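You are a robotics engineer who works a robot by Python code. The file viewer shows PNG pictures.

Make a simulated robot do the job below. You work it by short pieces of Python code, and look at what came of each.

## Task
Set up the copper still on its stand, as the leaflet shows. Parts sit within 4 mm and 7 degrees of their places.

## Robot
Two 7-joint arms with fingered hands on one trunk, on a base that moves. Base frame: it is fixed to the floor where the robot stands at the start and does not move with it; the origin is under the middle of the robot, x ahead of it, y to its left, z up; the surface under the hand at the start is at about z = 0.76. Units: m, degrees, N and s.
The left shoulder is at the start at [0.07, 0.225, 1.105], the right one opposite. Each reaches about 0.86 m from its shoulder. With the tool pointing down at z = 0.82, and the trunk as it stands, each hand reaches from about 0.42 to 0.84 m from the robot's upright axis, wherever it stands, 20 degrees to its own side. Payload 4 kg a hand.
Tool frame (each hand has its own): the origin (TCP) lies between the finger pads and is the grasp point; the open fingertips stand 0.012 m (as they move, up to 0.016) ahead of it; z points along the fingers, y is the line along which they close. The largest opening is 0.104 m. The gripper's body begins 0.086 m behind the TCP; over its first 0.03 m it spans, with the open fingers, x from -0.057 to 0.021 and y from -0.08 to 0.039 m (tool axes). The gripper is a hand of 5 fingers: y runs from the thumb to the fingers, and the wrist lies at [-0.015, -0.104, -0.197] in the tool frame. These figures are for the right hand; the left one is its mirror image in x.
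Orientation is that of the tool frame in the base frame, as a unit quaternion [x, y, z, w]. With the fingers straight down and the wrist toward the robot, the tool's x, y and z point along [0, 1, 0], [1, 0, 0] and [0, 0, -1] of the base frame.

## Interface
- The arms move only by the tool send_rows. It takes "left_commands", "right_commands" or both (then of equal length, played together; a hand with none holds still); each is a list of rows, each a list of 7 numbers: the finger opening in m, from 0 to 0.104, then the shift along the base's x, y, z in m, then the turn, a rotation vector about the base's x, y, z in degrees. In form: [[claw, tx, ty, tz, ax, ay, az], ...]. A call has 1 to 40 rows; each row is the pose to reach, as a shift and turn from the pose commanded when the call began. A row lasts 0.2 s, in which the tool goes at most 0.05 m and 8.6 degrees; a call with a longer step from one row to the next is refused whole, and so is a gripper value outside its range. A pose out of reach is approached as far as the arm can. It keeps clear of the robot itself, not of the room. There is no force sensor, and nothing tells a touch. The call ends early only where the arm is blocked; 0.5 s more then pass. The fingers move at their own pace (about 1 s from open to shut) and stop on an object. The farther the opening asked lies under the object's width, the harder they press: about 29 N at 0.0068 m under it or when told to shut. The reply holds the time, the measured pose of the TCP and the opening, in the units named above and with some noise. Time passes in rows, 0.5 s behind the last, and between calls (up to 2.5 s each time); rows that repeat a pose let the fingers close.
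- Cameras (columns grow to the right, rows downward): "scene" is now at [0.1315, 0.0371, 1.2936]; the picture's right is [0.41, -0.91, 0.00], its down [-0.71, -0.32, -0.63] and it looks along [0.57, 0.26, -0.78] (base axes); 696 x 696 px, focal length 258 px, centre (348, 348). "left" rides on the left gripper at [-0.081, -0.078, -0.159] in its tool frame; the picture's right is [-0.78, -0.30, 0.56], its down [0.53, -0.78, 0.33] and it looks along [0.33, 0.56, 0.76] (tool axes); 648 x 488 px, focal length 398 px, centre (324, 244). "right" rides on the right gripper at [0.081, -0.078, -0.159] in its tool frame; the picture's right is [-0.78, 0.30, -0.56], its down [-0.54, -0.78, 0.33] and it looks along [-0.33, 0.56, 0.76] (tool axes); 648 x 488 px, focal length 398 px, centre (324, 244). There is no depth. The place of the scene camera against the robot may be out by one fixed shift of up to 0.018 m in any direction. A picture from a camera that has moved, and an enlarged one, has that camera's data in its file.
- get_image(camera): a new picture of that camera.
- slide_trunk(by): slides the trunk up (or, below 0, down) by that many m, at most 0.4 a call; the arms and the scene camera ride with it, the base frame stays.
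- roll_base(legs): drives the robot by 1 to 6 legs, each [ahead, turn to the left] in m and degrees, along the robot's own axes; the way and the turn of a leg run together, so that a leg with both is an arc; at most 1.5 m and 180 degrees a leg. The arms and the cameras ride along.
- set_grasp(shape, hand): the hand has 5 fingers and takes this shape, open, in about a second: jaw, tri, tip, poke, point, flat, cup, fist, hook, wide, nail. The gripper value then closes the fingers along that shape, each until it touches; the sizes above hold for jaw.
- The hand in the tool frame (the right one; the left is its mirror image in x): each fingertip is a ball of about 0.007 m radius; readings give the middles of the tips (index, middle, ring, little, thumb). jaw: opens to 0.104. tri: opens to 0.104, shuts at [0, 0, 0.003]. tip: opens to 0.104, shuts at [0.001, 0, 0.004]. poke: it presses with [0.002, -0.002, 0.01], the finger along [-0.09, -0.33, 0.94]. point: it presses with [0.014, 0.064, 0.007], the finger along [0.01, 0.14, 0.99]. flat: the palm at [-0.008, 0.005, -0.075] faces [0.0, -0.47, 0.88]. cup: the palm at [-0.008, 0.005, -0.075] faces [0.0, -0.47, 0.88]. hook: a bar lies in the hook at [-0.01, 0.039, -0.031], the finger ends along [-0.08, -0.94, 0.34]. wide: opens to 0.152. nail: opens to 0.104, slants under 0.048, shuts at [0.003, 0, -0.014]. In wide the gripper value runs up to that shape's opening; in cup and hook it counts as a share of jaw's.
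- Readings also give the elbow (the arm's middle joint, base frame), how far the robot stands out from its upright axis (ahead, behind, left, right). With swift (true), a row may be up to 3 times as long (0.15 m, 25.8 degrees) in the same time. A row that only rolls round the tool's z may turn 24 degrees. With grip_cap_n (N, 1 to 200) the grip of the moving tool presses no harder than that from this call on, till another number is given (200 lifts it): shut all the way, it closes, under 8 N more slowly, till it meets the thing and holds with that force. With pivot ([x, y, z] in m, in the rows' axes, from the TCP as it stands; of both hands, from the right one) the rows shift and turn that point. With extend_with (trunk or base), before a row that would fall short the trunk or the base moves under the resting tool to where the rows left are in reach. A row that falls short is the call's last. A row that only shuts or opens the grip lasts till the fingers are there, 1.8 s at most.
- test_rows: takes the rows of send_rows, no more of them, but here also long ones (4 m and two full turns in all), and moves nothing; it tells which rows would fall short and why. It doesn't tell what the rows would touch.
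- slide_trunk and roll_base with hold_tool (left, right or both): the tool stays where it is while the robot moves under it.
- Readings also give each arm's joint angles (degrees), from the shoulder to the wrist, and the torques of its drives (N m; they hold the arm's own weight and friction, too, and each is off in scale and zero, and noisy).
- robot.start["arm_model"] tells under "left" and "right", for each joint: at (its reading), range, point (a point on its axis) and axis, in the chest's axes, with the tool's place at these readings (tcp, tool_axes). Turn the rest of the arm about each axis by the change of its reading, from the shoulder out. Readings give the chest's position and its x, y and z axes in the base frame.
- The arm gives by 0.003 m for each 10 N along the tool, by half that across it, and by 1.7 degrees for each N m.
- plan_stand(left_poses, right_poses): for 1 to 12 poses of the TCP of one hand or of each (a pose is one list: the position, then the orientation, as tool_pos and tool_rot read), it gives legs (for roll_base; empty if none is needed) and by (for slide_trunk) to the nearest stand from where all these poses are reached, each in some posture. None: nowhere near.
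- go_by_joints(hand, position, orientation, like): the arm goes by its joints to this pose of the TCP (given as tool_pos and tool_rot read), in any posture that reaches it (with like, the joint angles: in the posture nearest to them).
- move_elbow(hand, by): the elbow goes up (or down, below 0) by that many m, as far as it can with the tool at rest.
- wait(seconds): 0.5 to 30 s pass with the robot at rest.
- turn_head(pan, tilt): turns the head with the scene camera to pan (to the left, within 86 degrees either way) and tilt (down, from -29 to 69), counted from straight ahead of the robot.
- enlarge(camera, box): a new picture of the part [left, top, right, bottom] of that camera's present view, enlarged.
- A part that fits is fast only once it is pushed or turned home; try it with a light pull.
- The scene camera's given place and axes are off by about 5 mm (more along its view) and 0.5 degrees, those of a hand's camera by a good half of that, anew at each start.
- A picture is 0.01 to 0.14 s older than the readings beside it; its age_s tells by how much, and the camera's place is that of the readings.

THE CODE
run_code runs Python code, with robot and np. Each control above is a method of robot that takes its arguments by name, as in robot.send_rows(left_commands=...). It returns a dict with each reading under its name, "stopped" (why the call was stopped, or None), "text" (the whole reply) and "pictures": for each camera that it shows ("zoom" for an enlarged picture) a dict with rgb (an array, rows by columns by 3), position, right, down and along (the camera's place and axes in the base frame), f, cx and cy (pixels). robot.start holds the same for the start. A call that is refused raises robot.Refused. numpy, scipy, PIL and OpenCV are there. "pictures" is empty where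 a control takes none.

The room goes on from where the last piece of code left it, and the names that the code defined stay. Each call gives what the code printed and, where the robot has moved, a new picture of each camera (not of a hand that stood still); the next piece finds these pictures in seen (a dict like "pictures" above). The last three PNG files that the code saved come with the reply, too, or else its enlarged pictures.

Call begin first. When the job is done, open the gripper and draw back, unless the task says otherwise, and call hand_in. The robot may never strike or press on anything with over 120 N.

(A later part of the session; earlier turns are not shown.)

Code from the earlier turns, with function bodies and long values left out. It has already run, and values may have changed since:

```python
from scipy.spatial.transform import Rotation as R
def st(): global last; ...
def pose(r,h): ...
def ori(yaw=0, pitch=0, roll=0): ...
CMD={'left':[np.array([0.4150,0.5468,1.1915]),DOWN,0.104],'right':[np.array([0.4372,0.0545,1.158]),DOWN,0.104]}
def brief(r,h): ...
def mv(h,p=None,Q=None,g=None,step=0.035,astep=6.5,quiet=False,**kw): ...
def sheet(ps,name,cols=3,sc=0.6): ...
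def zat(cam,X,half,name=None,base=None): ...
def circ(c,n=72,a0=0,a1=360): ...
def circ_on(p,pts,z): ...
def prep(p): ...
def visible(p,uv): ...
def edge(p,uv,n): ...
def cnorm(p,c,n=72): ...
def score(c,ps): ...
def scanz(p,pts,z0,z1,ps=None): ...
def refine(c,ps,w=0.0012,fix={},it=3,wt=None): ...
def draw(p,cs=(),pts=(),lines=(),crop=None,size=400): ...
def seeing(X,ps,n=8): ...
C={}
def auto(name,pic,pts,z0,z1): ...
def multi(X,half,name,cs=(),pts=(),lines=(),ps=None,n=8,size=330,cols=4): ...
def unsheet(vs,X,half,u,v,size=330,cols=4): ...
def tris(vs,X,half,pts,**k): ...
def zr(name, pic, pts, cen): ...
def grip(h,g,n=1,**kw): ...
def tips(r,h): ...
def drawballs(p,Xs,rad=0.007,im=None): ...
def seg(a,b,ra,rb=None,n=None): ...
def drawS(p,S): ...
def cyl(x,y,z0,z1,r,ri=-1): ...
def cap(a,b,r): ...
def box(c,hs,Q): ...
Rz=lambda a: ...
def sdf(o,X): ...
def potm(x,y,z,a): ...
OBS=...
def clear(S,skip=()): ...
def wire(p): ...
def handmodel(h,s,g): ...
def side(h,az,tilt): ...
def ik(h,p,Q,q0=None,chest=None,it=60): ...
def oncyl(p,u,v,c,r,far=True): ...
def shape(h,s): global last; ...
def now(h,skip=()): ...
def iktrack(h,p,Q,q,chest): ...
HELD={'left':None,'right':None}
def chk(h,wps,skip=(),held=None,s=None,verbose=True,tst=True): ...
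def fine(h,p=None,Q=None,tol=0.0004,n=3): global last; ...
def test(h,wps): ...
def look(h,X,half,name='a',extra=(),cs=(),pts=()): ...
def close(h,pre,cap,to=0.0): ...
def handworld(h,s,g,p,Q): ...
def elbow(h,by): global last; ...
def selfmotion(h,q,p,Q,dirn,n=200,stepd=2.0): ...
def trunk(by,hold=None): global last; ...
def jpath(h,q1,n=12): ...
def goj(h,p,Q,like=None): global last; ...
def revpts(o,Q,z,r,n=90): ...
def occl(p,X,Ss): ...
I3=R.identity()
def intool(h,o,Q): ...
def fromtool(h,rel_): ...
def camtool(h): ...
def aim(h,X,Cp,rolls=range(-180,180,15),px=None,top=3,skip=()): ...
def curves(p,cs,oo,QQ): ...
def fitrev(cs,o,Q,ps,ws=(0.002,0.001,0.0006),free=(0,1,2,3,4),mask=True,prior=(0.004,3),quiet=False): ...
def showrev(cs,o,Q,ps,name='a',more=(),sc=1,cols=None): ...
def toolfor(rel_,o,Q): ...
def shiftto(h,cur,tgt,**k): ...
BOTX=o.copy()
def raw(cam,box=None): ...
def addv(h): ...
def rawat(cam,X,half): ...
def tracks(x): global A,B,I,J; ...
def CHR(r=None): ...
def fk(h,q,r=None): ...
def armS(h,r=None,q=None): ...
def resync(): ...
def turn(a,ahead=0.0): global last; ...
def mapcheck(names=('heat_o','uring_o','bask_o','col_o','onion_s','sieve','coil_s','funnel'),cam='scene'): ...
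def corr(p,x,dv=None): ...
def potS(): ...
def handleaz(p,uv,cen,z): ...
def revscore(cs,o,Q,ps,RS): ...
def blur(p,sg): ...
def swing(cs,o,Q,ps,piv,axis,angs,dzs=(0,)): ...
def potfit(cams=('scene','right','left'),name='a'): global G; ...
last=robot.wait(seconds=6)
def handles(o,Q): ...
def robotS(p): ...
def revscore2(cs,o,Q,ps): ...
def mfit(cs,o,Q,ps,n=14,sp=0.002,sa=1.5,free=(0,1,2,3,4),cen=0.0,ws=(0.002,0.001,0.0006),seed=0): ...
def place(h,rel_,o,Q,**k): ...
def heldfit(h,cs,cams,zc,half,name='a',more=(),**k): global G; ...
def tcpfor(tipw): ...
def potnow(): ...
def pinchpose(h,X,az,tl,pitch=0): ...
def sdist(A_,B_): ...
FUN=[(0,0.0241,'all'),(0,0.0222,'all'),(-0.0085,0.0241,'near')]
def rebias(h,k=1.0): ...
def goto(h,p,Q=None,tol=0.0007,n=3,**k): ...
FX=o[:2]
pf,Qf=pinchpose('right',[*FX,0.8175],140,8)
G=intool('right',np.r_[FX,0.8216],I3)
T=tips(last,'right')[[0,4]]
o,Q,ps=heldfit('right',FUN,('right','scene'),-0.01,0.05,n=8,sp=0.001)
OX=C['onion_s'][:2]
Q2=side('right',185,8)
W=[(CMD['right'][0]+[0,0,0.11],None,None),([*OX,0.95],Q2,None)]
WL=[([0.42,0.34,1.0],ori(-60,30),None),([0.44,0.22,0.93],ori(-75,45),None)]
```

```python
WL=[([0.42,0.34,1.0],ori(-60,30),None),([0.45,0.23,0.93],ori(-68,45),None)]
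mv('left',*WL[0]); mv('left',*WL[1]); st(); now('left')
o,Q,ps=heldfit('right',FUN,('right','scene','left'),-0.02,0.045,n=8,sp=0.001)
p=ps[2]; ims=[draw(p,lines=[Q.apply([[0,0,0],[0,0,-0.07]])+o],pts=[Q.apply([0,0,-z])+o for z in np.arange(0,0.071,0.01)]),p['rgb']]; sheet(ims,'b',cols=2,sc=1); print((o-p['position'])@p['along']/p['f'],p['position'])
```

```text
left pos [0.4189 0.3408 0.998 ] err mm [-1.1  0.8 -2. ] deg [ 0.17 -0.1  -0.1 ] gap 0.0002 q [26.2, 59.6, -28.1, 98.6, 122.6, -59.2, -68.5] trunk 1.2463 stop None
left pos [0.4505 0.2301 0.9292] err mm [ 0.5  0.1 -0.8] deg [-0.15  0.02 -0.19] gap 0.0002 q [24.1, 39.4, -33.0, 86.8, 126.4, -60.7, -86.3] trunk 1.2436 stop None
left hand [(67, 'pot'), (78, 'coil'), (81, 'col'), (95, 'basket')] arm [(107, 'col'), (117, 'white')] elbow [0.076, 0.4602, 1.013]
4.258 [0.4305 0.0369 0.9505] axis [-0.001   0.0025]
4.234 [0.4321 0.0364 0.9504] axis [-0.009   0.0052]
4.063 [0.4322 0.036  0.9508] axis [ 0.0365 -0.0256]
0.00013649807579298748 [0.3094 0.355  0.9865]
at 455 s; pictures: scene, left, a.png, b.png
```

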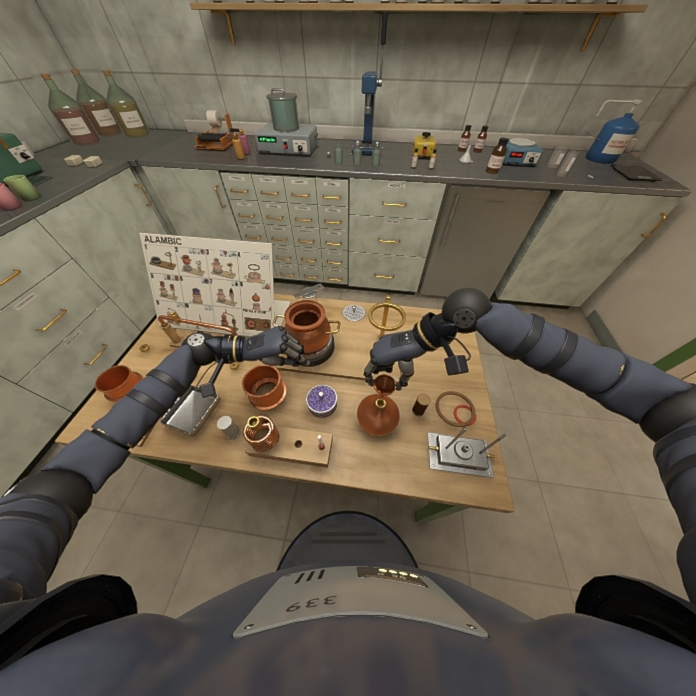

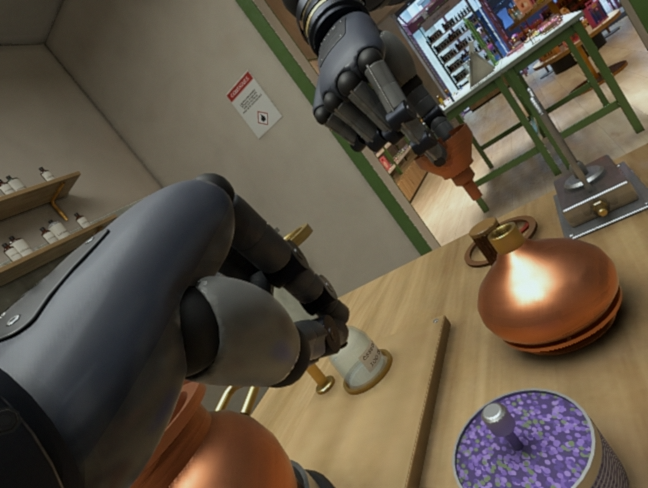

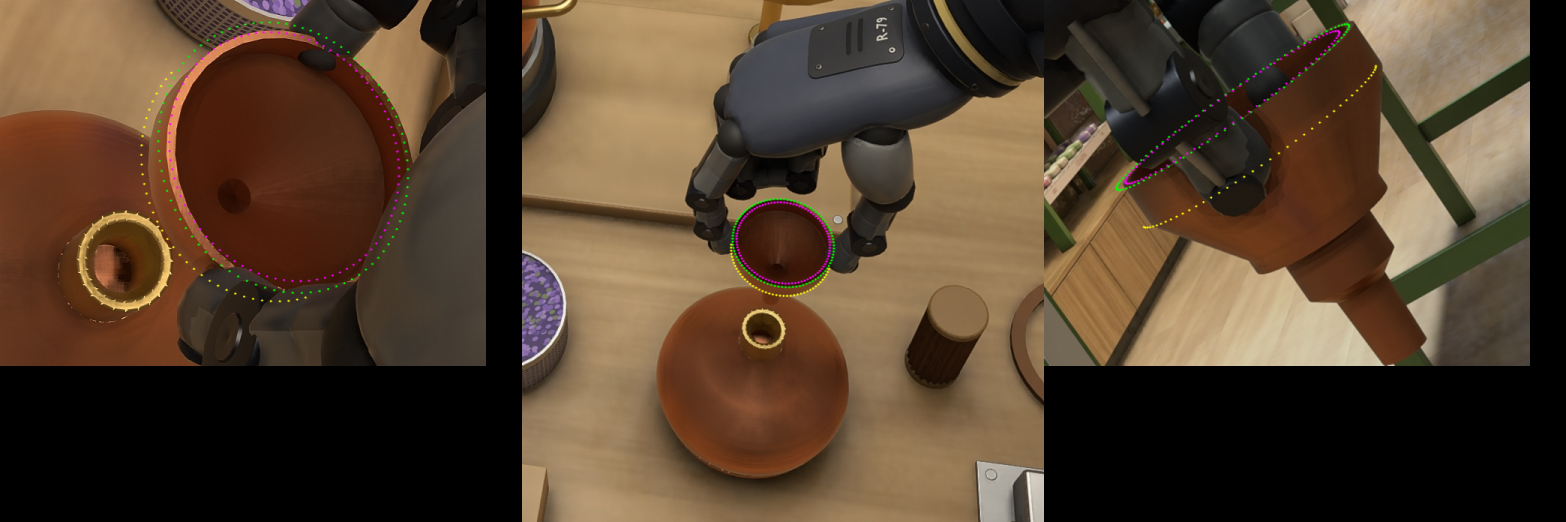

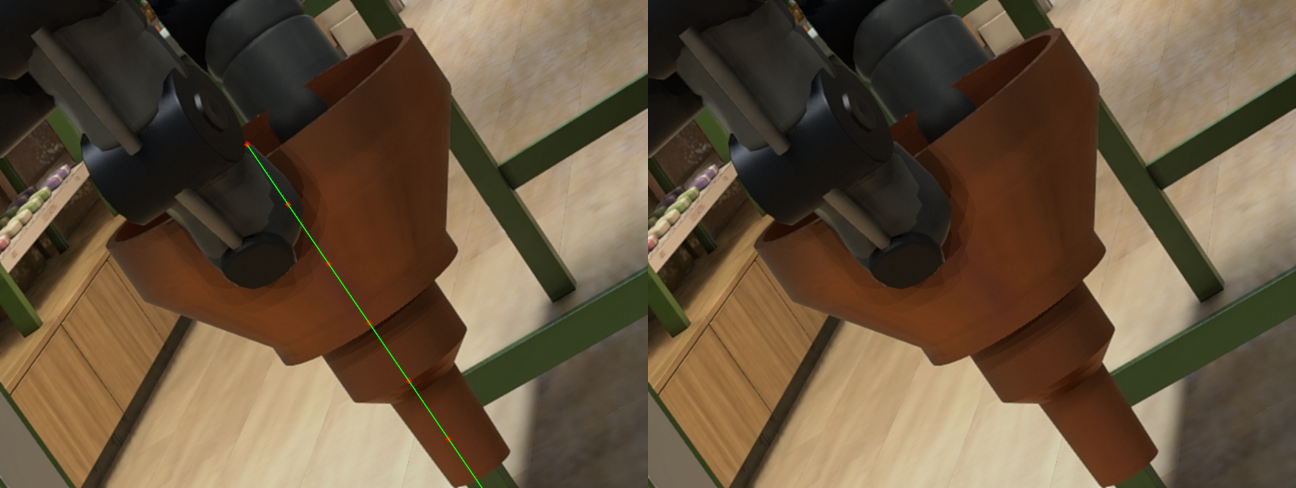

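```python
FUN=[(0,0.0241,'all'),(0,0.0222,'far'),((-0.008,-0.001),0.0241,'sil'),((-0.026,-0.010),(0.0137,0.0235),'sil'),((-0.0375,-0.031),0.009,'sil'),((-0.055,-0.042),0.005,'sil'),(-0.056,0.005,'near')]
SOC=[(0,0.0117,'all'),(0,0.0092,'all'),((-0.016,-0.001),0.0117,'sil')]
o,Q=mfit(FUN,o,Q,ps[1:],n=6,sp=0.001); G=intool('right',o,Q)
place('right',G,[*OX,0.8592+0.056+0.004],Rz(Q.as_euler('zyx',degrees=True)[0]),step=0.01); st()
o,Q=fromtool('right',G); ps=[zat(c,[*OX,0.885],0.06) for c in('scene','left','right')]
o,Q=mfit(FUN,o,Q,ps[:2],n=8,sp=0.001); G=intool('right',o,Q)
so,_=mfit(SOC,C['onion_s'][:3],I3,ps[:2],n=4,sp=0.001,free=(0,1,2))
print('tip',Q.apply([0,0,-0.056])+o,'socket',so); showrev(FUN,o,Q,ps,more=[[*so,0.0117]])
```

```text
4.483 [0.4296 0.0363 0.9506] axis [ 0.0025 -0.0092]
4.471 [0.4297 0.0358 0.9505] axis [-0.0011 -0.    ]
4.469 [0.4296 0.0363 0.9506] axis [ 0.0023 -0.0092]
right pos [0.4303 0.0385 0.9195] err mm [0.5 0.5 0.5] deg [ 0.06  0.01 -0.08] gap 0.0414 q [53.2, 43.7, -67.4, 109.3, 84.8, -62.8, -22.4] trunk 1.2436 stop None
4.118 [0.4295 0.0373 0.9212] axis [ 0.0236 -0.0224]
4.11 [0.4295 0.0373 0.9213] axis [ 0.0255 -0.0247]
4.082 [0.4294 0.0376 0.9213] axis [ 0.0284 -0.0257]
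4.748 [0.429  0.0363 0.8595] axis [0. 0.]
4.738 [0.4289 0.0363 0.8596] axis [0. 0.]
4.736 [0.4289 0.0364 0.8597] axis [0. 0.]
tip [0.4282 0.0385 0.8652] socket [0.429  0.0363 0.8595]
at 462 s; pictures: scene, right, a.png
```

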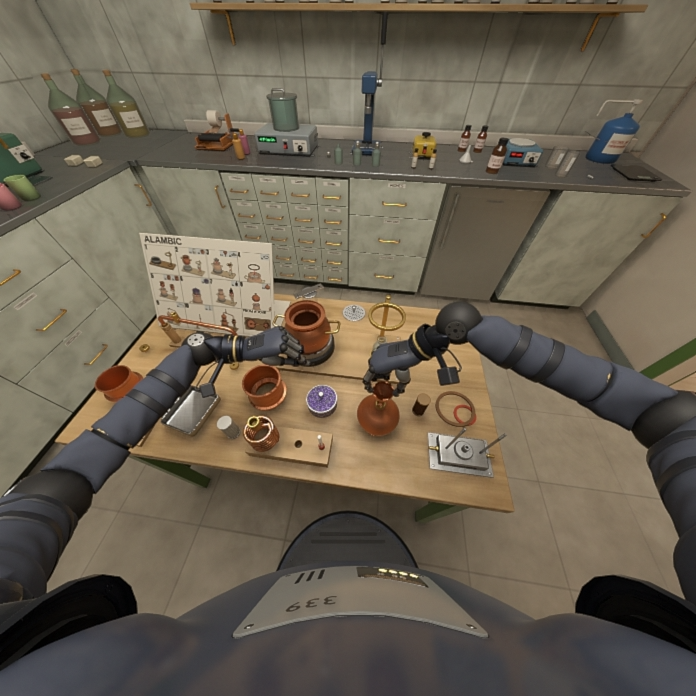

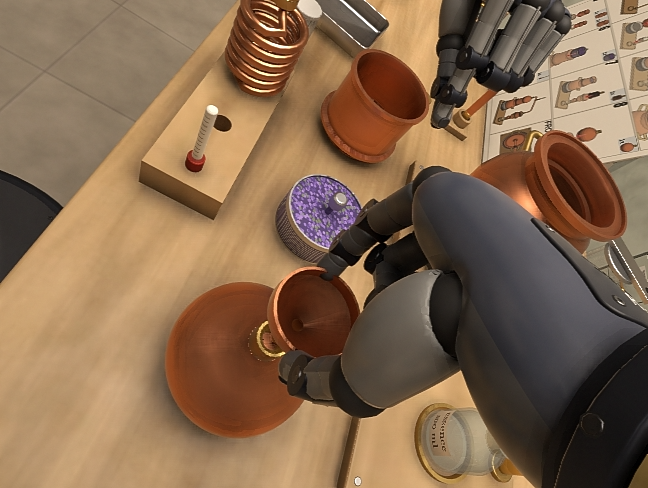

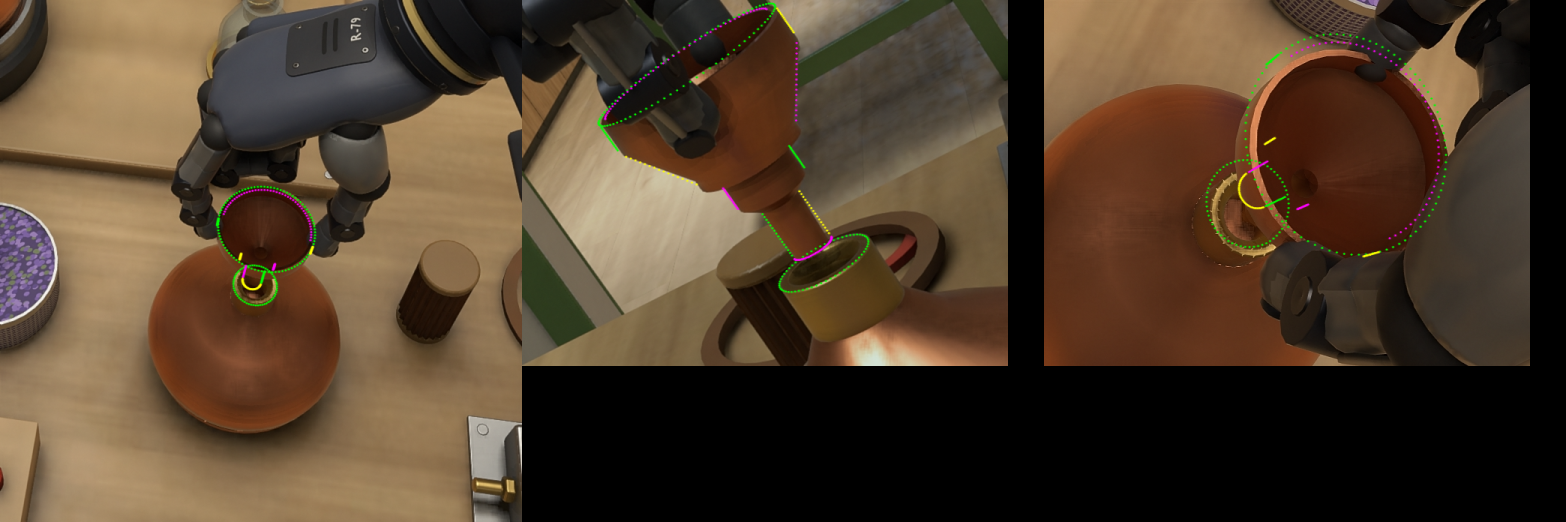

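```python
p0=CMD['right'][0]+[0.0003,-0.0014,0]; ims=[]
for dz in(0.012,0.019,0.022):
    mv('right',p0-[0,0,dz],step=0.003); ims.append(zat('left',[*OX,0.875],0.06)); print(fromtool('right',G)[0],last['right_joint torques'])
sheet(ims,'a',sc=0.8)
```

```text
right pos [0.4305 0.0374 0.9088] err mm [0.4 0.8 1.8] deg [ 0.06  0.01 -0.08] gap 0.0403 q [52.9, 43.9, -69.1, 108.5, 84.7, -60.9, -23.5] trunk 1.2438 stop None
[0.4297 0.0361 0.9102] [14.4, 1.93, 7.29, 1.94, 0.34, 0.68, 0.08]
right pos [0.431  0.0359 0.9018] err mm [ 0.9 -0.7  1.8] deg [ 0.06  0.01 -0.08] gap 0.0403 q [52.2, 43.8, -69.4, 107.9, 84.3, -60.3, -24.3] trunk 1.2438 stop None
[0.4302 0.0346 0.9032] [13.81, 1.75, 6.91, 2.28, 0.37, 0.68, -0.03]
right pos [0.4308 0.037  0.898 ] err mm [0.7 0.4 1. ] deg [0.07 0.01 0.03] gap 0.0401 q [52.1, 43.7, -69.4, 107.6, 84.2, -60.2, -24.5] trunk 1.2439 stop None
[0.43   0.0357 0.8994] [12.9, 1.96, 6.31, 1.27, 0.17, 0.51, -0.02]
at 470 s; pictures: scene, right, a.png
```

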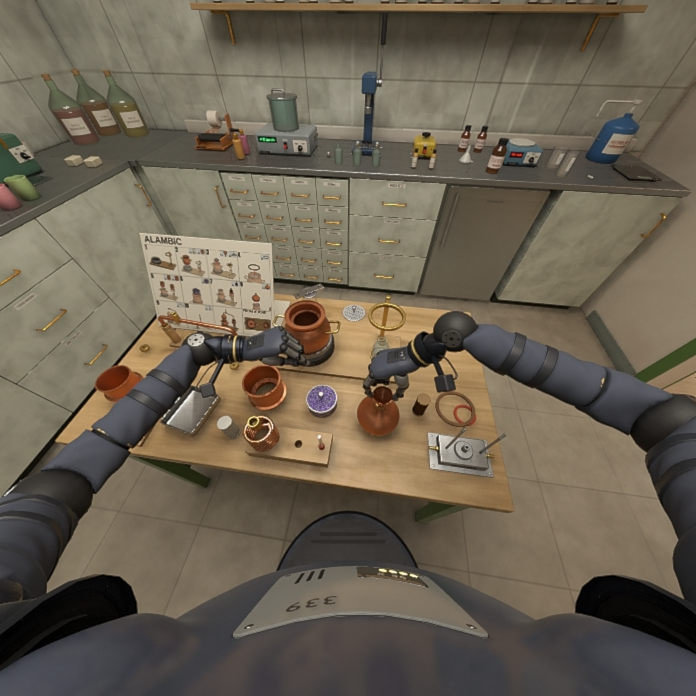

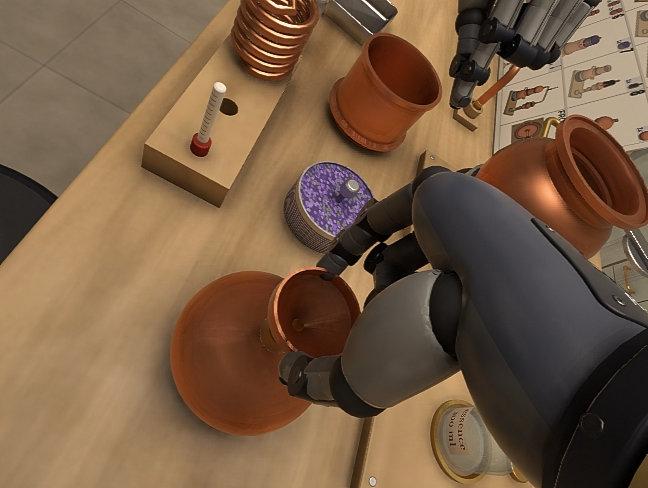

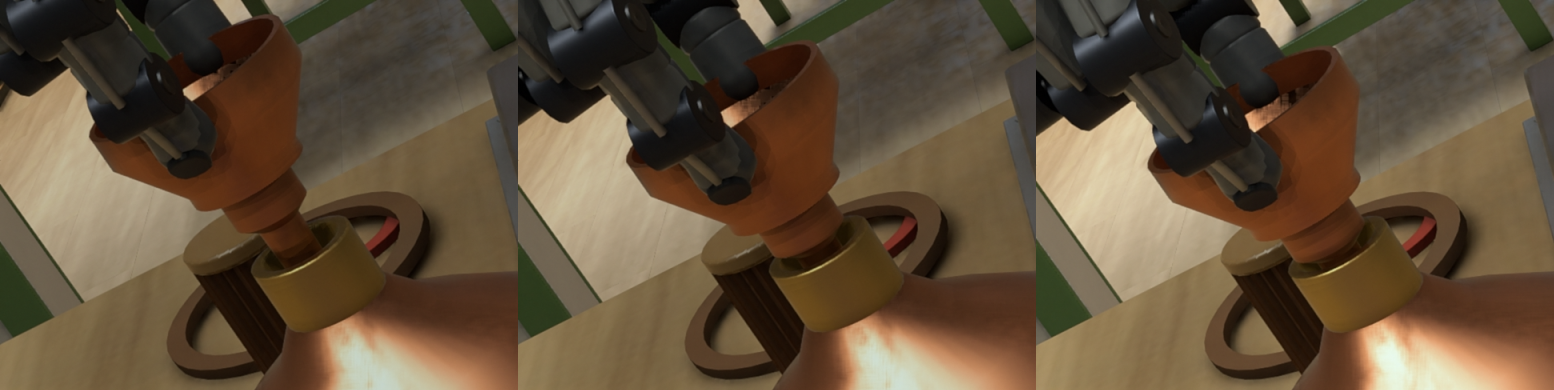

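```python
mv('right',p0-[0,0,0.0235]); a=zat('left',[*OX,0.875],0.06)
grip('right',0.047); grip('right',0.054); st(); b=zat('left',[*OX,0.875],0.06)
o,Q=fromtool('right',G); ps=[zat(c,[*OX,0.885],0.06) for c in('scene','left','right')]
o,Q=mfit(FUN[:5],o,Q,ps[:2],n=12,sp=0.001,sa=4,cen=-0.04); showrev(FUN,o,Q,ps); sheet([a,b],'b',cols=2,sc=0.8)
```

```text
right pos [0.429  0.0376 0.8984] err mm [-1.1  1.   2.9] deg [0.07 0.01 0.03] gap 0.0403 q [52.0, 43.6, -69.4, 107.7, 84.1, -60.1, -24.4] trunk 1.246 stop None
4.621 [0.4296 0.0345 0.8997] axis [ 0.01   -0.0082]
4.619 [0.4296 0.0345 0.8997] axis [ 0.0104 -0.0083]
4.616 [0.4296 0.0345 0.8997] axis [ 0.0109 -0.008 ]
at 479 s; pictures: scene, right, a.png, b.png
```

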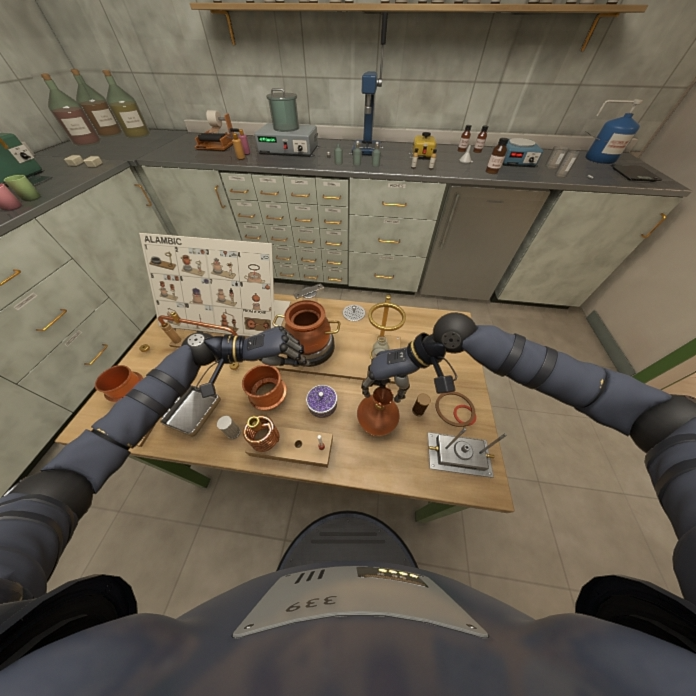

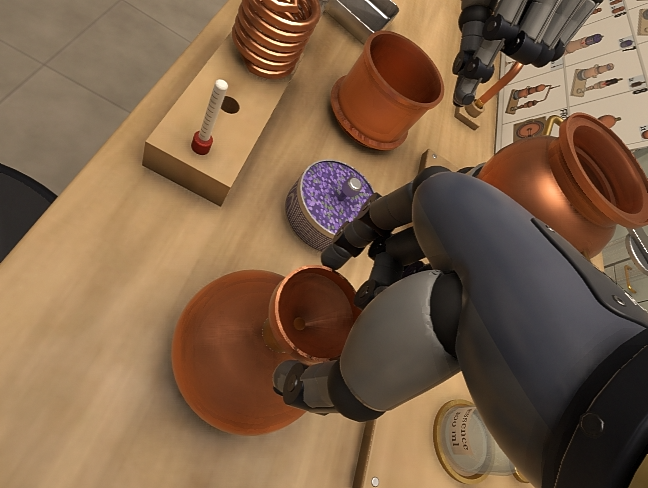

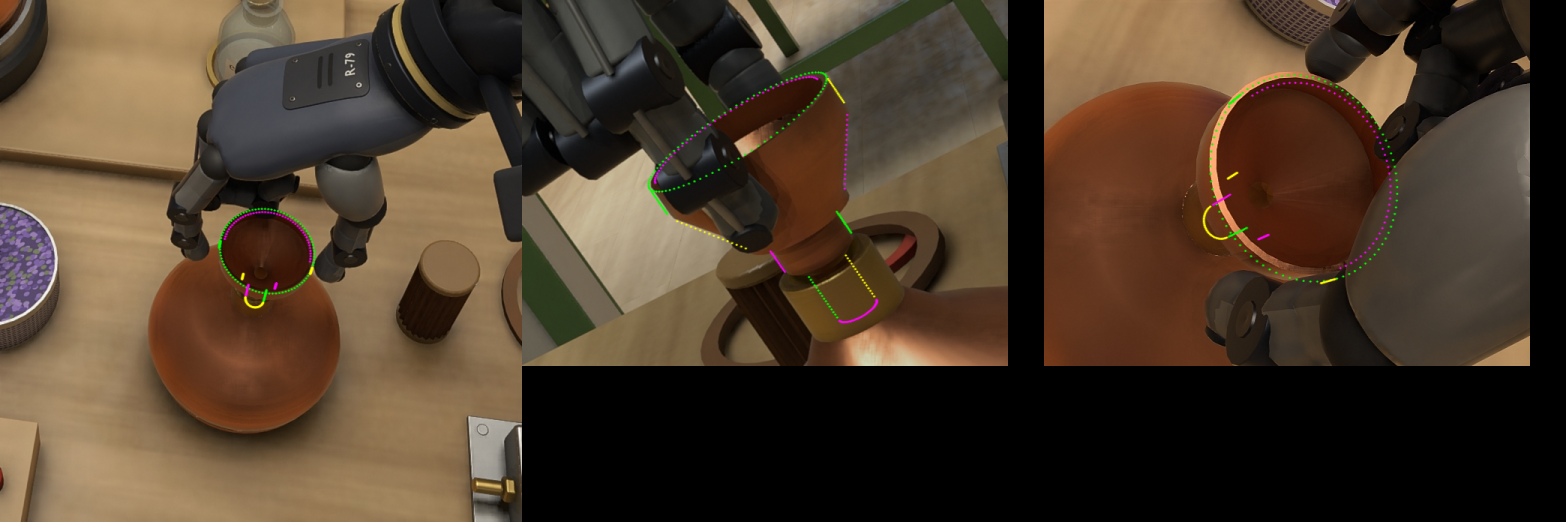

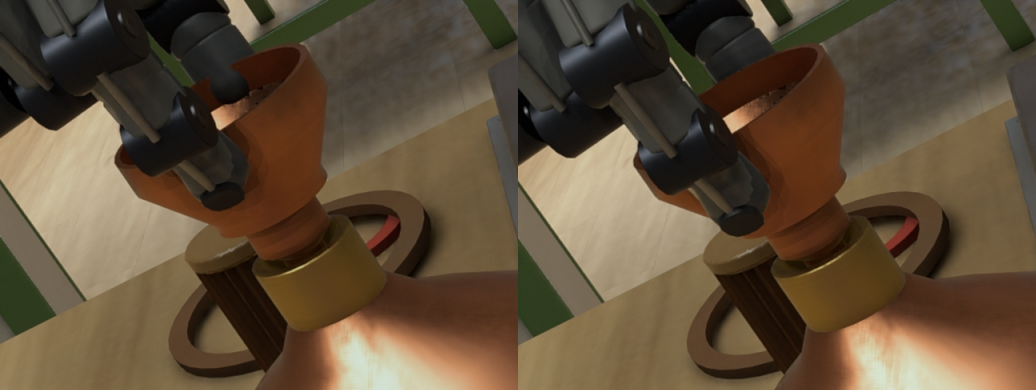

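```python
FO=o.copy(); HELD['right']=None
grip('right',0.068); mv('right',CMD['right'][0]+[0,0,0.06],step=0.015); mv('right',[0.50,-0.12,1.0],ori(90,10),quiet=True)
trunk(0.09); mv('right',[0.58,-0.19,0.99],ori(92,12)); now('right')
OBS['funnel']=[cyl(*FO[:2],0.86,0.88,0.014),cyl(*FO[:2],0.88,FO[2],0.0241)]
shape('left','tip'); grip('left',0.066)
TL=66; az0=-72; az1=-48
pg,Qg=pinchpose('left',FO-[0,0,0.0045],az0,TL); pq,Qq=pinchpose('left',[*BOTX[:2],0.8755],az1,TL)
h0=Rz(az0).apply([1,0,0]); h1=Rz(az1).apply([1,0,0])
chk('left',[([0.43,0.22,1.03],ori(-20,20),None),(pg-h0*0.07+[0,0,0.08],Qg,None),(pg-h0*0.06,None,None),(pg,None,None)])
chk('left',[([0.43,0.22,1.03],ori(-20,20),None),(pg-h0*0.07+[0,0,0.08],Qg,None),(pg,None,0.042),(pg+[0,0,0.03],None,None),(pq-h1*0.10+[0,0,0.04],Qq,None),(pq+[0,0,0.031],None,None),(pq,None,None),(None,None,0.062),(pq-h1*0.07,None,None)],skip=['funnel'])
```

```text
right pos [0.4294 0.0358 0.9567] err mm [-0.7 -0.8  1.2] deg [ 0.06  0.01 -0.08] gap 0.0714 q [56.9, 44.6, -66.2, 111.9, 87.6, -65.5, -19.6] trunk 1.2459 stop None
left pos [0.4495 0.2307 1.0203] err mm [-0.5  0.7  0.3] deg [-0.05  0.09 -0.08] gap 0.0002 q [24.1, 39.5, -33.1, 86.9, 126.4, -60.4, -86.2] trunk 1.3358 stop None
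right pos [ 0.5012 -0.1202  1.0906] err mm [ 1.2 -0.2  0.6] deg [ 0.1  -0.01  0.11] gap 0.0714 q [48.1, 72.8, -53.2, 110.2, 113.4, -57.1, -52.4] trunk 1.3358 stop None
right pos [ 0.5787 -0.1895  0.991 ] err mm [-1.3  0.5  1. ] deg [-0.3   0.1   0.31] gap 0.0714 q [42.3, 62.5, -51.8, 78.3, 120.5, -66.4, -81.9] trunk 1.3358 stop None
right hand [(171, 'uring'), (177, 'fixture'), (187, 'brown'), (211, 'table')] arm [(265, 'fixture'), (358, 'table')] elbow [0.3161, -0.4449, 1.22]
[0.43 0.22 1.03] hand [(128, 'pot'), (140, 'coil'), (146, 'col')] arm [(185, 'coil')] held [] ik 0.0 [ 18  45 -40 128  26 -52  25]
[0.407 0.104 0.976] hand [(87, 'funnel'), (91, 'coil'), (101, 'thermo')] arm [(100, 'coil')] held [] ik 0.0 [ -6  26 -31 115  40 -26  52]
[0.41  0.094 0.896] hand [(30, 'coil'), (40, 'funnel'), (44, 'thermo')] arm [(33, 'coil')] held [] ik 0.0 [ -1  27 -42  99  47 -10  46]
[0.429 0.037 0.896] hand [(4, 'funnel'), (31, 'thermo'), (32, 'onion')] arm [(42, 'coil')] held [] ik 0.0 [ -3  15 -39  96  39 -15  44]
every row is in reach
[0.43 0.22 1.03] hand [(128, 'pot'), (140, 'coil'), (146, 'col')] arm [(185, 'coil')] held [] ik 0.0 [ 18  45 -40 128  26 -52  25]
[0.407 0.104 0.976] hand [(91, 'coil'), (101, 'thermo'), (120, 'basket')] arm [(100, 'coil')] held [] ik 0.0 [ -6  26 -31 115  40 -26  52]
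[0.429 0.037 0.896] hand [(31, 'thermo'), (32, 'onion'), (66, 'coil')] arm [(59, 'thermo')] held [] ik 0.0 [ -2  16 -40  96  37 -15  47]
[0.429 0.037 0.926] hand [(42, 'onion'), (46, 'thermo'), (75, 'coil')] arm [(73, 'thermo')] held [] ik 0.0 [ -4  14 -37 102  34 -21  48]
[0.566 0.145 0.917] hand [(27, 'pot'), (50, 'uring'), (55, 'onion')] arm [(56, 'coil')] held [] ik 0.0 [  3  -4 -16  85  19 -19  52]
[0.632 0.07  0.908] hand [(3, 'uring'), (23, 'pot'), (32, 'post')] arm [(64, 'coil')] held [] ik 0.0 [ 14 -17 -13  64   9 -12  52]
[0.632 0.07  0.877] hand [(14, 'uring'), (22, 'bottle'), (26, 'pot')] arm [(56, 'thermo')] held [] ik 0.0 [ 16 -15 -15  56  12  -6  53]
[0.632 0.07  0.877] hand [(23, 'uring'), (27, 'bottle'), (27, 'post')] arm [(56, 'thermo')] held [] ik 0.0 [ 16 -15 -15  56  11  -6  53]
[0.586 0.122 0.877] hand [(10, 'pot'), (31, 'bottle'), (36, 'uring')] arm [(48, 'thermo')] held [] ik 0.0 [  8  -5 -19  71  17 -10  56]
every row is in reach
at 493 s; pictures: scene, right, left
```

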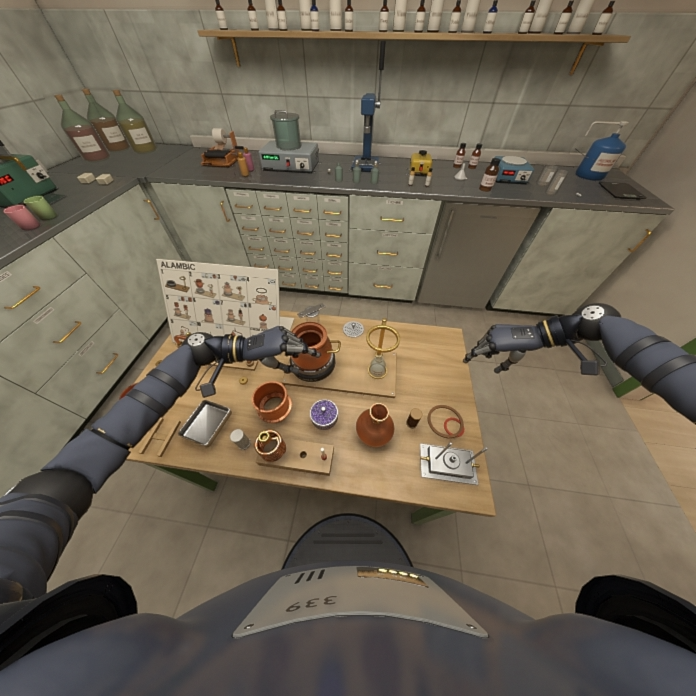

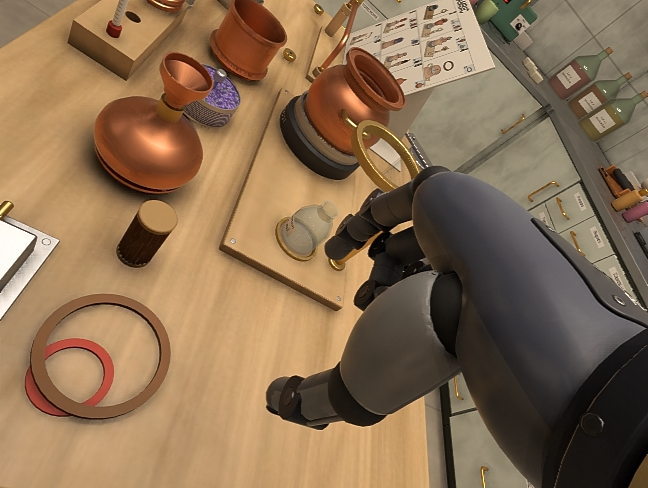

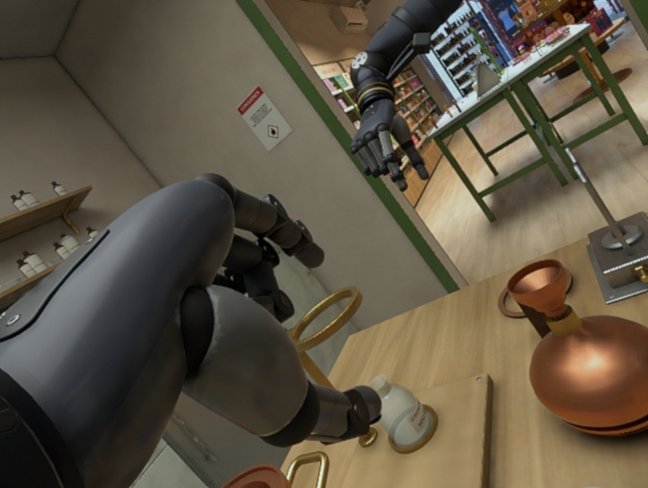

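```python
TL=72; az0=-70; az1=-42
pg,Qg=pinchpose('left',FO-[0,0,0.0045],az0,TL); h0=Rz(az0).apply([1,0,0]); h1=Rz(az1).apply([1,0,0])
Gp=(Qg.inv().apply(FO-pg),Qg.inv()*Rz(az0))
def funpose(tipw,lean,az):
    Q=Rz(az)*R.from_euler('y',-lean,degrees=True); return np.array(tipw)+Q.apply([0,0,0.056]),Q
bx=BOTX[:2]
def TW(tipw,lean,g=None): return (*toolfor(Gp,*funpose(tipw,lean,az1)),g)
chk('left',[([0.43,0.22,1.03],ori(-20,20),None),(pg-h0*0.06+[0,0,0.08],Qg,None),(pg-h0*0.045+[0,0,0.012],None,None),(pg,None,None)])
hs=np.c_[Gp[1].apply([[0.018,0,-0.006],[-0.018,0,-0.006],[0,0,-0.028],[0,0,-0.05]])+Gp[0],[0.008,0.008,0.014,0.006]]
chk('left',[([0.43,0.22,1.03],ori(-20,20),None),(pg-h0*0.06+[0,0,0.08],Qg,None),(pg,None,0.042),(pg+[0,0,0.035],None,None),TW(np.r_[bx,0.87]-h1*0.10,0),TW(np.r_[bx,0.856]-h1*0.05,5),TW([*bx,0.854],5),TW([*bx,0.84],0),TW([*bx,0.824],0),(None,None,0.06),TW(np.r_[bx,0.828]-h1*0.06,0)],skip=['funnel'],held=hs)
```

```text
[0.43 0.22 1.03] hand [(128, 'pot'), (140, 'coil'), (146, 'col')] arm [(185, 'coil')] held [] ik 0.0 [ 18  45 -40 128  26 -52  25]
[0.408 0.094 0.976] hand [(80, 'coil'), (83, 'funnel'), (94, 'thermo')] arm [(86, 'coil')] held [] ik 0.0 [ -7  25 -33 112  43 -18  51]
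[0.413 0.079 0.908] hand [(30, 'funnel'), (35, 'thermo'), (36, 'coil')] arm [(38, 'coil')] held [] ik 0.0 [ -1  26 -45  98  49  -4  48]
[0.429 0.037 0.896] hand [(4, 'funnel'), (16, 'thermo'), (28, 'onion')] arm [(44, 'coil')] held [] ik 0.0 [  0  18 -45  93  46  -5  45]
every row is in reach
[0.43 0.22 1.03] hand [(128, 'pot'), (140, 'coil'), (146, 'col')] arm [(185, 'coil')] held [(101, 'pot'), (168, 'col')] ik 0.0 [ 18  45 -40 128  26 -52  25]
[0.408 0.094 0.976] hand [(80, 'coil'), (94, 'thermo'), (118, 'basket')] arm [(86, 'coil')] held [(77, 'onion'), (119, 'thermo')] ik 0.0 [ -7  25 -33 112  43 -18  51]
[0.429 0.037 0.896] hand [(16, 'thermo'), (28, 'onion'), (57, 'coil')] arm [(44, 'thermo')] held [(-16, 'onion'), (83, 'table')] ik 0.0 [  0  18 -45  93  45  -5  46]
[0.429 0.037 0.931] hand [(33, 'thermo'), (38, 'onion'), (67, 'coil')] arm [(59, 'thermo')] held [(1, 'onion'), (99, 'brown')] ik 0.0 [ -4  15 -38 100  41 -13  46]
[0.558 0.137 0.922] hand [(42, 'pot'), (50, 'uring'), (51, 'thermo')] arm [(62, 'thermo')] held [(18, 'onion'), (33, 'uring')] ik 0.0 [ -1 -11 -11  85  21 -12  46]
[0.592 0.107 0.908] hand [(30, 'pot'), (31, 'uring'), (45, 'thermo')] arm [(36, 'thermo')] held [(25, 'uring'), (33, 'bottle')] ik 0.0 [  6 -10 -17  70  26   1  48]
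[0.629 0.073 0.906] hand [(15, 'uring'), (29, 'pot'), (39, 'bottle')] arm [(38, 'thermo')] held [(3, 'bottle'), (34, 'uring')] ik 0.0 [ 13 -16 -16  58  25   5  47]
[0.632 0.07  0.892] hand [(20, 'uring'), (32, 'bottle'), (34, 'pot')] arm [(54, 'thermo')] held [(-11, 'bottle'), (42, 'post')] ik 0.0 [ 13 -20 -10  57  21   1  41]
[0.632 0.07  0.876] hand [(22, 'bottle'), (31, 'uring'), (35, 'post')] arm [(43, 'thermo')] held [(-20, 'bottle'), (42, 'post')] ik 0.0 [ 15 -18 -12  52  23   5  43]
[0.632 0.07  0.876] hand [(24, 'bottle'), (31, 'post'), (31, 'uring')] arm [(43, 'thermo')] held [(-20, 'bottle'), (42, 'post')] ik 0.0 [ 15 -18 -12  52  23   5  43]
[0.588 0.11  0.88 ] hand [(21, 'pot'), (30, 'bottle'), (36, 'thermo')] arm [(27, 'thermo')] held [(-12, 'bottle'), (44, 'sring')] ik 0.0 [  6 -12 -14  68  25  -1  44]
left hand would fall short: row 9, 11, 12 (row 9: joint 7 at its end (1 is at the shoulder); short by 0.045 m and 0.0 degrees; another posture of the arm reaches the last pose; with extend_with the robot looks for a place from which the rows are in reach)
at 493 s; pictures: scene
```

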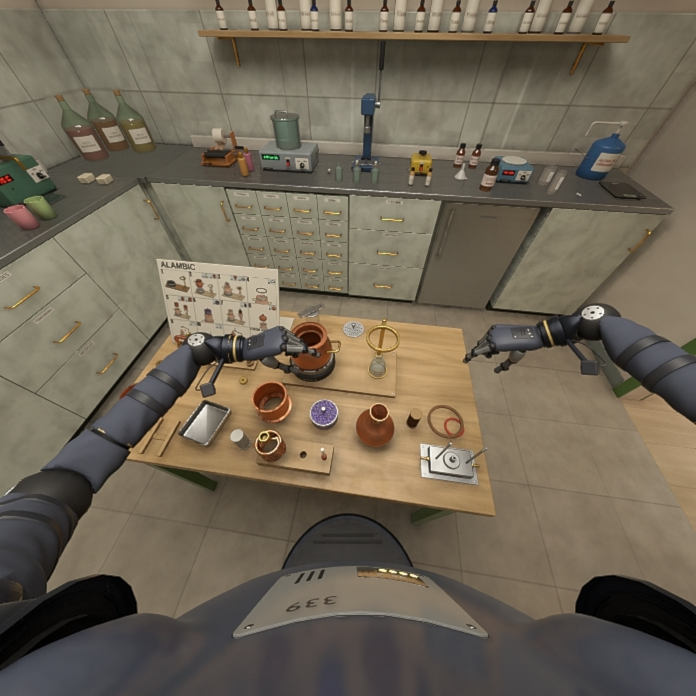

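```python
def armS_at(h,q,ch):
    t,Rm,pts,axs=fk(h,q); pts=pts+ch; return np.vstack([seg(pts[1],pts[3],0.06),seg(pts[3],pts[5],0.062,0.046)])
for hd in(15,0,-15):
  for cz in(1.335,1.42):
    CHOV=Rz(hd).as_matrix(); ch=np.array([0,0,cz]); out=[]
    for nm,(p,Q) in dict(g70=pinchpose('left',FO-[0,0,0.0045],-70,70),g50=pinchpose('left',FO-[0,0,0.0045],-50,70),p55=pinchpose('left',[*bx,0.89],-55,72),p40=pinchpose('left',[*bx,0.89],-40,72),p25=pinchpose('left',[*bx,0.89],-25,72)).items():
        q,e,el,mg=ik('left',p,Q,q0=[5,15,-30,85,10,-30,70],chest=ch); out.append((nm,round(e,3),list(np.round(q).astype(int).tolist()),clear(armS_at('left',q,ch),['funnel'])[0],clear(handworld('left','tip',0.06,p,Q),['funnel'])[0]))
    print(hd,cz); [print('   ',x_) for x_ in out]
CHOV=None
```

```text
15 1.335
    ('g70', np.float64(0.0), [0, 18, -45, 94, 25, -7, 65], (49, 'thermo'), (21, 'thermo'))
    ('g50', np.float64(0.0), [-19, -4, -27, 96, -14, -7, 79], (74, 'thermo'), (30, 'onion'))
    ('p55', np.float64(0.0), [23, -2, -37, 54, 22, 1, 69], (56, 'coil'), (19, 'pot'))
    ('p40', np.float64(0.0), [13, -23, -5, 56, -7, 2, 64], (56, 'onion'), (21, 'uring'))
    ('p25', np.float64(0.099), [11, -23, -1, 54, 44, 18, 8], (29, 'thermo'), (21, 'uring'))
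15 1.42
    ('g70', np.float64(0.0), [7, 17, -56, 73, 28, 10, 67], (49, 'thermo'), (21, 'thermo'))
    ('g50', np.float64(0.0), [-14, -5, -26, 75, 6, 9, 62], (74, 'thermo'), (30, 'onion'))
    ('p55', np.float64(0.009), [39, -14, -74, 4, 44, 33, 86], (75, 'basket'), (19, 'pot'))
    ('p40', np.float64(0.002), [33, -20, -8, 8, 8, 32, 61], (58, 'onion'), (21, 'uring'))
    ('p25', np.float64(0.089), [33, -23, 24, 4, 0, 43, 43], (43, 'onion'), (21, 'uring'))
0 1.335
    ('g70', np.float64(0.0), [-15, 20, -28, 102, 16, -5, 71], (49, 'thermo'), (21, 'thermo'))
    ('g50', np.float64(0.0), [-28, -7, -13, 103, -15, -3, 80], (74, 'thermo'), (30, 'onion'))
    ('p55', np.float64(0.0), [10, 5, -19, 71, 13, -4, 74], (46, 'coil'), (19, 'pot'))
    ('p40', np.float64(0.0), [5, -17, 4, 73, -20, -2, 81], (51, 'thermo'), (21, 'uring'))
    ('p25', np.float64(0.114), [7, -23, 20, 71, 23, 9, 21], (39, 'thermo'), (21, 'uring'))
0 1.42
    ('g70', np.float64(0.0), [-9, 19, -35, 81, 21, 11, 69], (49, 'thermo'), (21, 'thermo'))
    ('g50', np.float64(0.0), [-21, -6, -13, 83, 6, 12, 62], (74, 'thermo'), (30, 'onion'))
    ('p55', np.float64(0.0), [19, 5, -30, 44, 24, 17, 72], (67, 'basket'), (19, 'pot'))
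    ('p40', np.float64(0.0), [13, -11, -2, 46, 16, 17, 54], (56, 'onion'), (21, 'uring'))
    ('p25', np.float64(0.0), [16, -18, 3, 39, 37, 31, 31], (32, 'onion'), (21, 'uring'))
-15 1.335
    ('g70', np.float64(0.0), [-30, 18, -11, 108, 11, 0, 76], (49, 'thermo'), (21, 'thermo'))
    ('g50', np.float64(0.0), [-36, -12, 0, 108, -10, 2, 77], (74, 'thermo'), (30, 'onion'))
    ('p55', np.float64(0.0), [-2, 10, -3, 83, 11, -5, 78], (44, 'coil'), (19, 'pot'))
    ('p40', np.float64(0.0), [-2, -13, 14, 85, -20, -4, 86], (47, 'thermo'), (21, 'uring'))
    ('p25', np.float64(0.11), [7, -23, 35, 84, 1, 5, 45], (60, 'thermo'), (21, 'uring'))
-15 1.42
    ('g70', np.float64(0.0), [-23, 17, -17, 87, 15, 14, 73], (49, 'thermo'), (21, 'thermo'))
    ('g50', np.float64(0.0), [-29, -8, -1, 88, 12, 15, 59], (74, 'thermo'), (30, 'onion'))
    ('p55', np.float64(0.0), [4, 11, -9, 60, 18, 13, 74], (67, 'basket'), (19, 'pot'))
    ('p40', np.float64(0.0), [3, -9, 14, 62, 9, 13, 61], (56, 'onion'), (21, 'uring'))
    ('p25', np.float64(0.0), [7, -18, 21, 58, 31, 24, 33], (32, 'onion'), (21, 'uring'))
at 493 s; pictures: none, as the robot has not moved
```

```python
trunk(0.095); turn(-30); last=robot.turn_head(pan=25,tilt=58); st(); now('left'); now('right')
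TL=71; az0=-52; az1=-48
pg,Qg=pinchpose('left',FO-[0,0,0.0045],az0,TL); h0=Rz(az0).apply([1,0,0]); h1=Rz(az1).apply([1,0,0])
Gp=(Qg.inv().apply(FO-pg),Qg.inv()*Rz(az0))
tp=pg-h0*0.05+[0,0,0.06]
q,e,el,mg=ik('left',tp,Qg,q0=[-29,5,-10,90,15,14,65]); print(q,e,el,jpath('left',q))
tp2=pg-h0*0.05+[0,0,0.14]
q,e,el,mg=ik('left',tp2,Qg,q0=[-29,5,-10,90,15,14,65]); print(q,e,el,jpath('left',q))
```

```text
left pos [0.4504 0.2292 1.1134] err mm [ 0.4 -0.8 -1.6] deg [-0.05  0.09 -0.08] gap 0.0659 q [24.1, 39.6, -33.1, 87.0, 126.5, -60.4, -86.2] trunk 1.4308 stop None
right pos [ 0.579  -0.1891  1.0842] err mm [-1.   0.9 -0.8] deg [-0.3   0.12  0.09] gap 0.0714 q [43.0, 62.7, -53.0, 78.3, 121.0, -66.1, -82.1] trunk 1.4308 stop None
None
[0.001, -0.0027, -15.2] [0.0011, 0.0002, 1.4298] [[0.964, -0.2658, -0.0002], [0.2658, 0.964, -0.0002], [0.0003, 0.0002, 1.0]]
left hand [(152, 'uring'), (187, 'funnel'), (215, 'pot'), (219, 'post')] arm [(197, 'uring'), (217, 'pot')] elbow [0.3002, 0.3598, 1.201]
right hand [(253, 'fixture'), (341, 'table'), (418, 'brown'), (463, 'funnel')] arm [(453, 'fixture'), (518, 'table')] elbow [0.0473, -0.5425, 1.318]
[-39.0619   1.271   -3.9028 102.8047  28.2018  12.7201  50.7914] 3.050386411847082e-05 [-0.0559  0.2548  1.1611] ((18, 'funnel'), (104, 'thermo'))
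[-45.0984  -4.453   -0.2374 120.5712  15.412   -0.5172  59.4459] 4.9765873869089336e-05 [-0.0898  0.2316  1.1834] ((80, 'funnel'), (157, 'coil'))
at 500 s; pictures: scene, right, left
```

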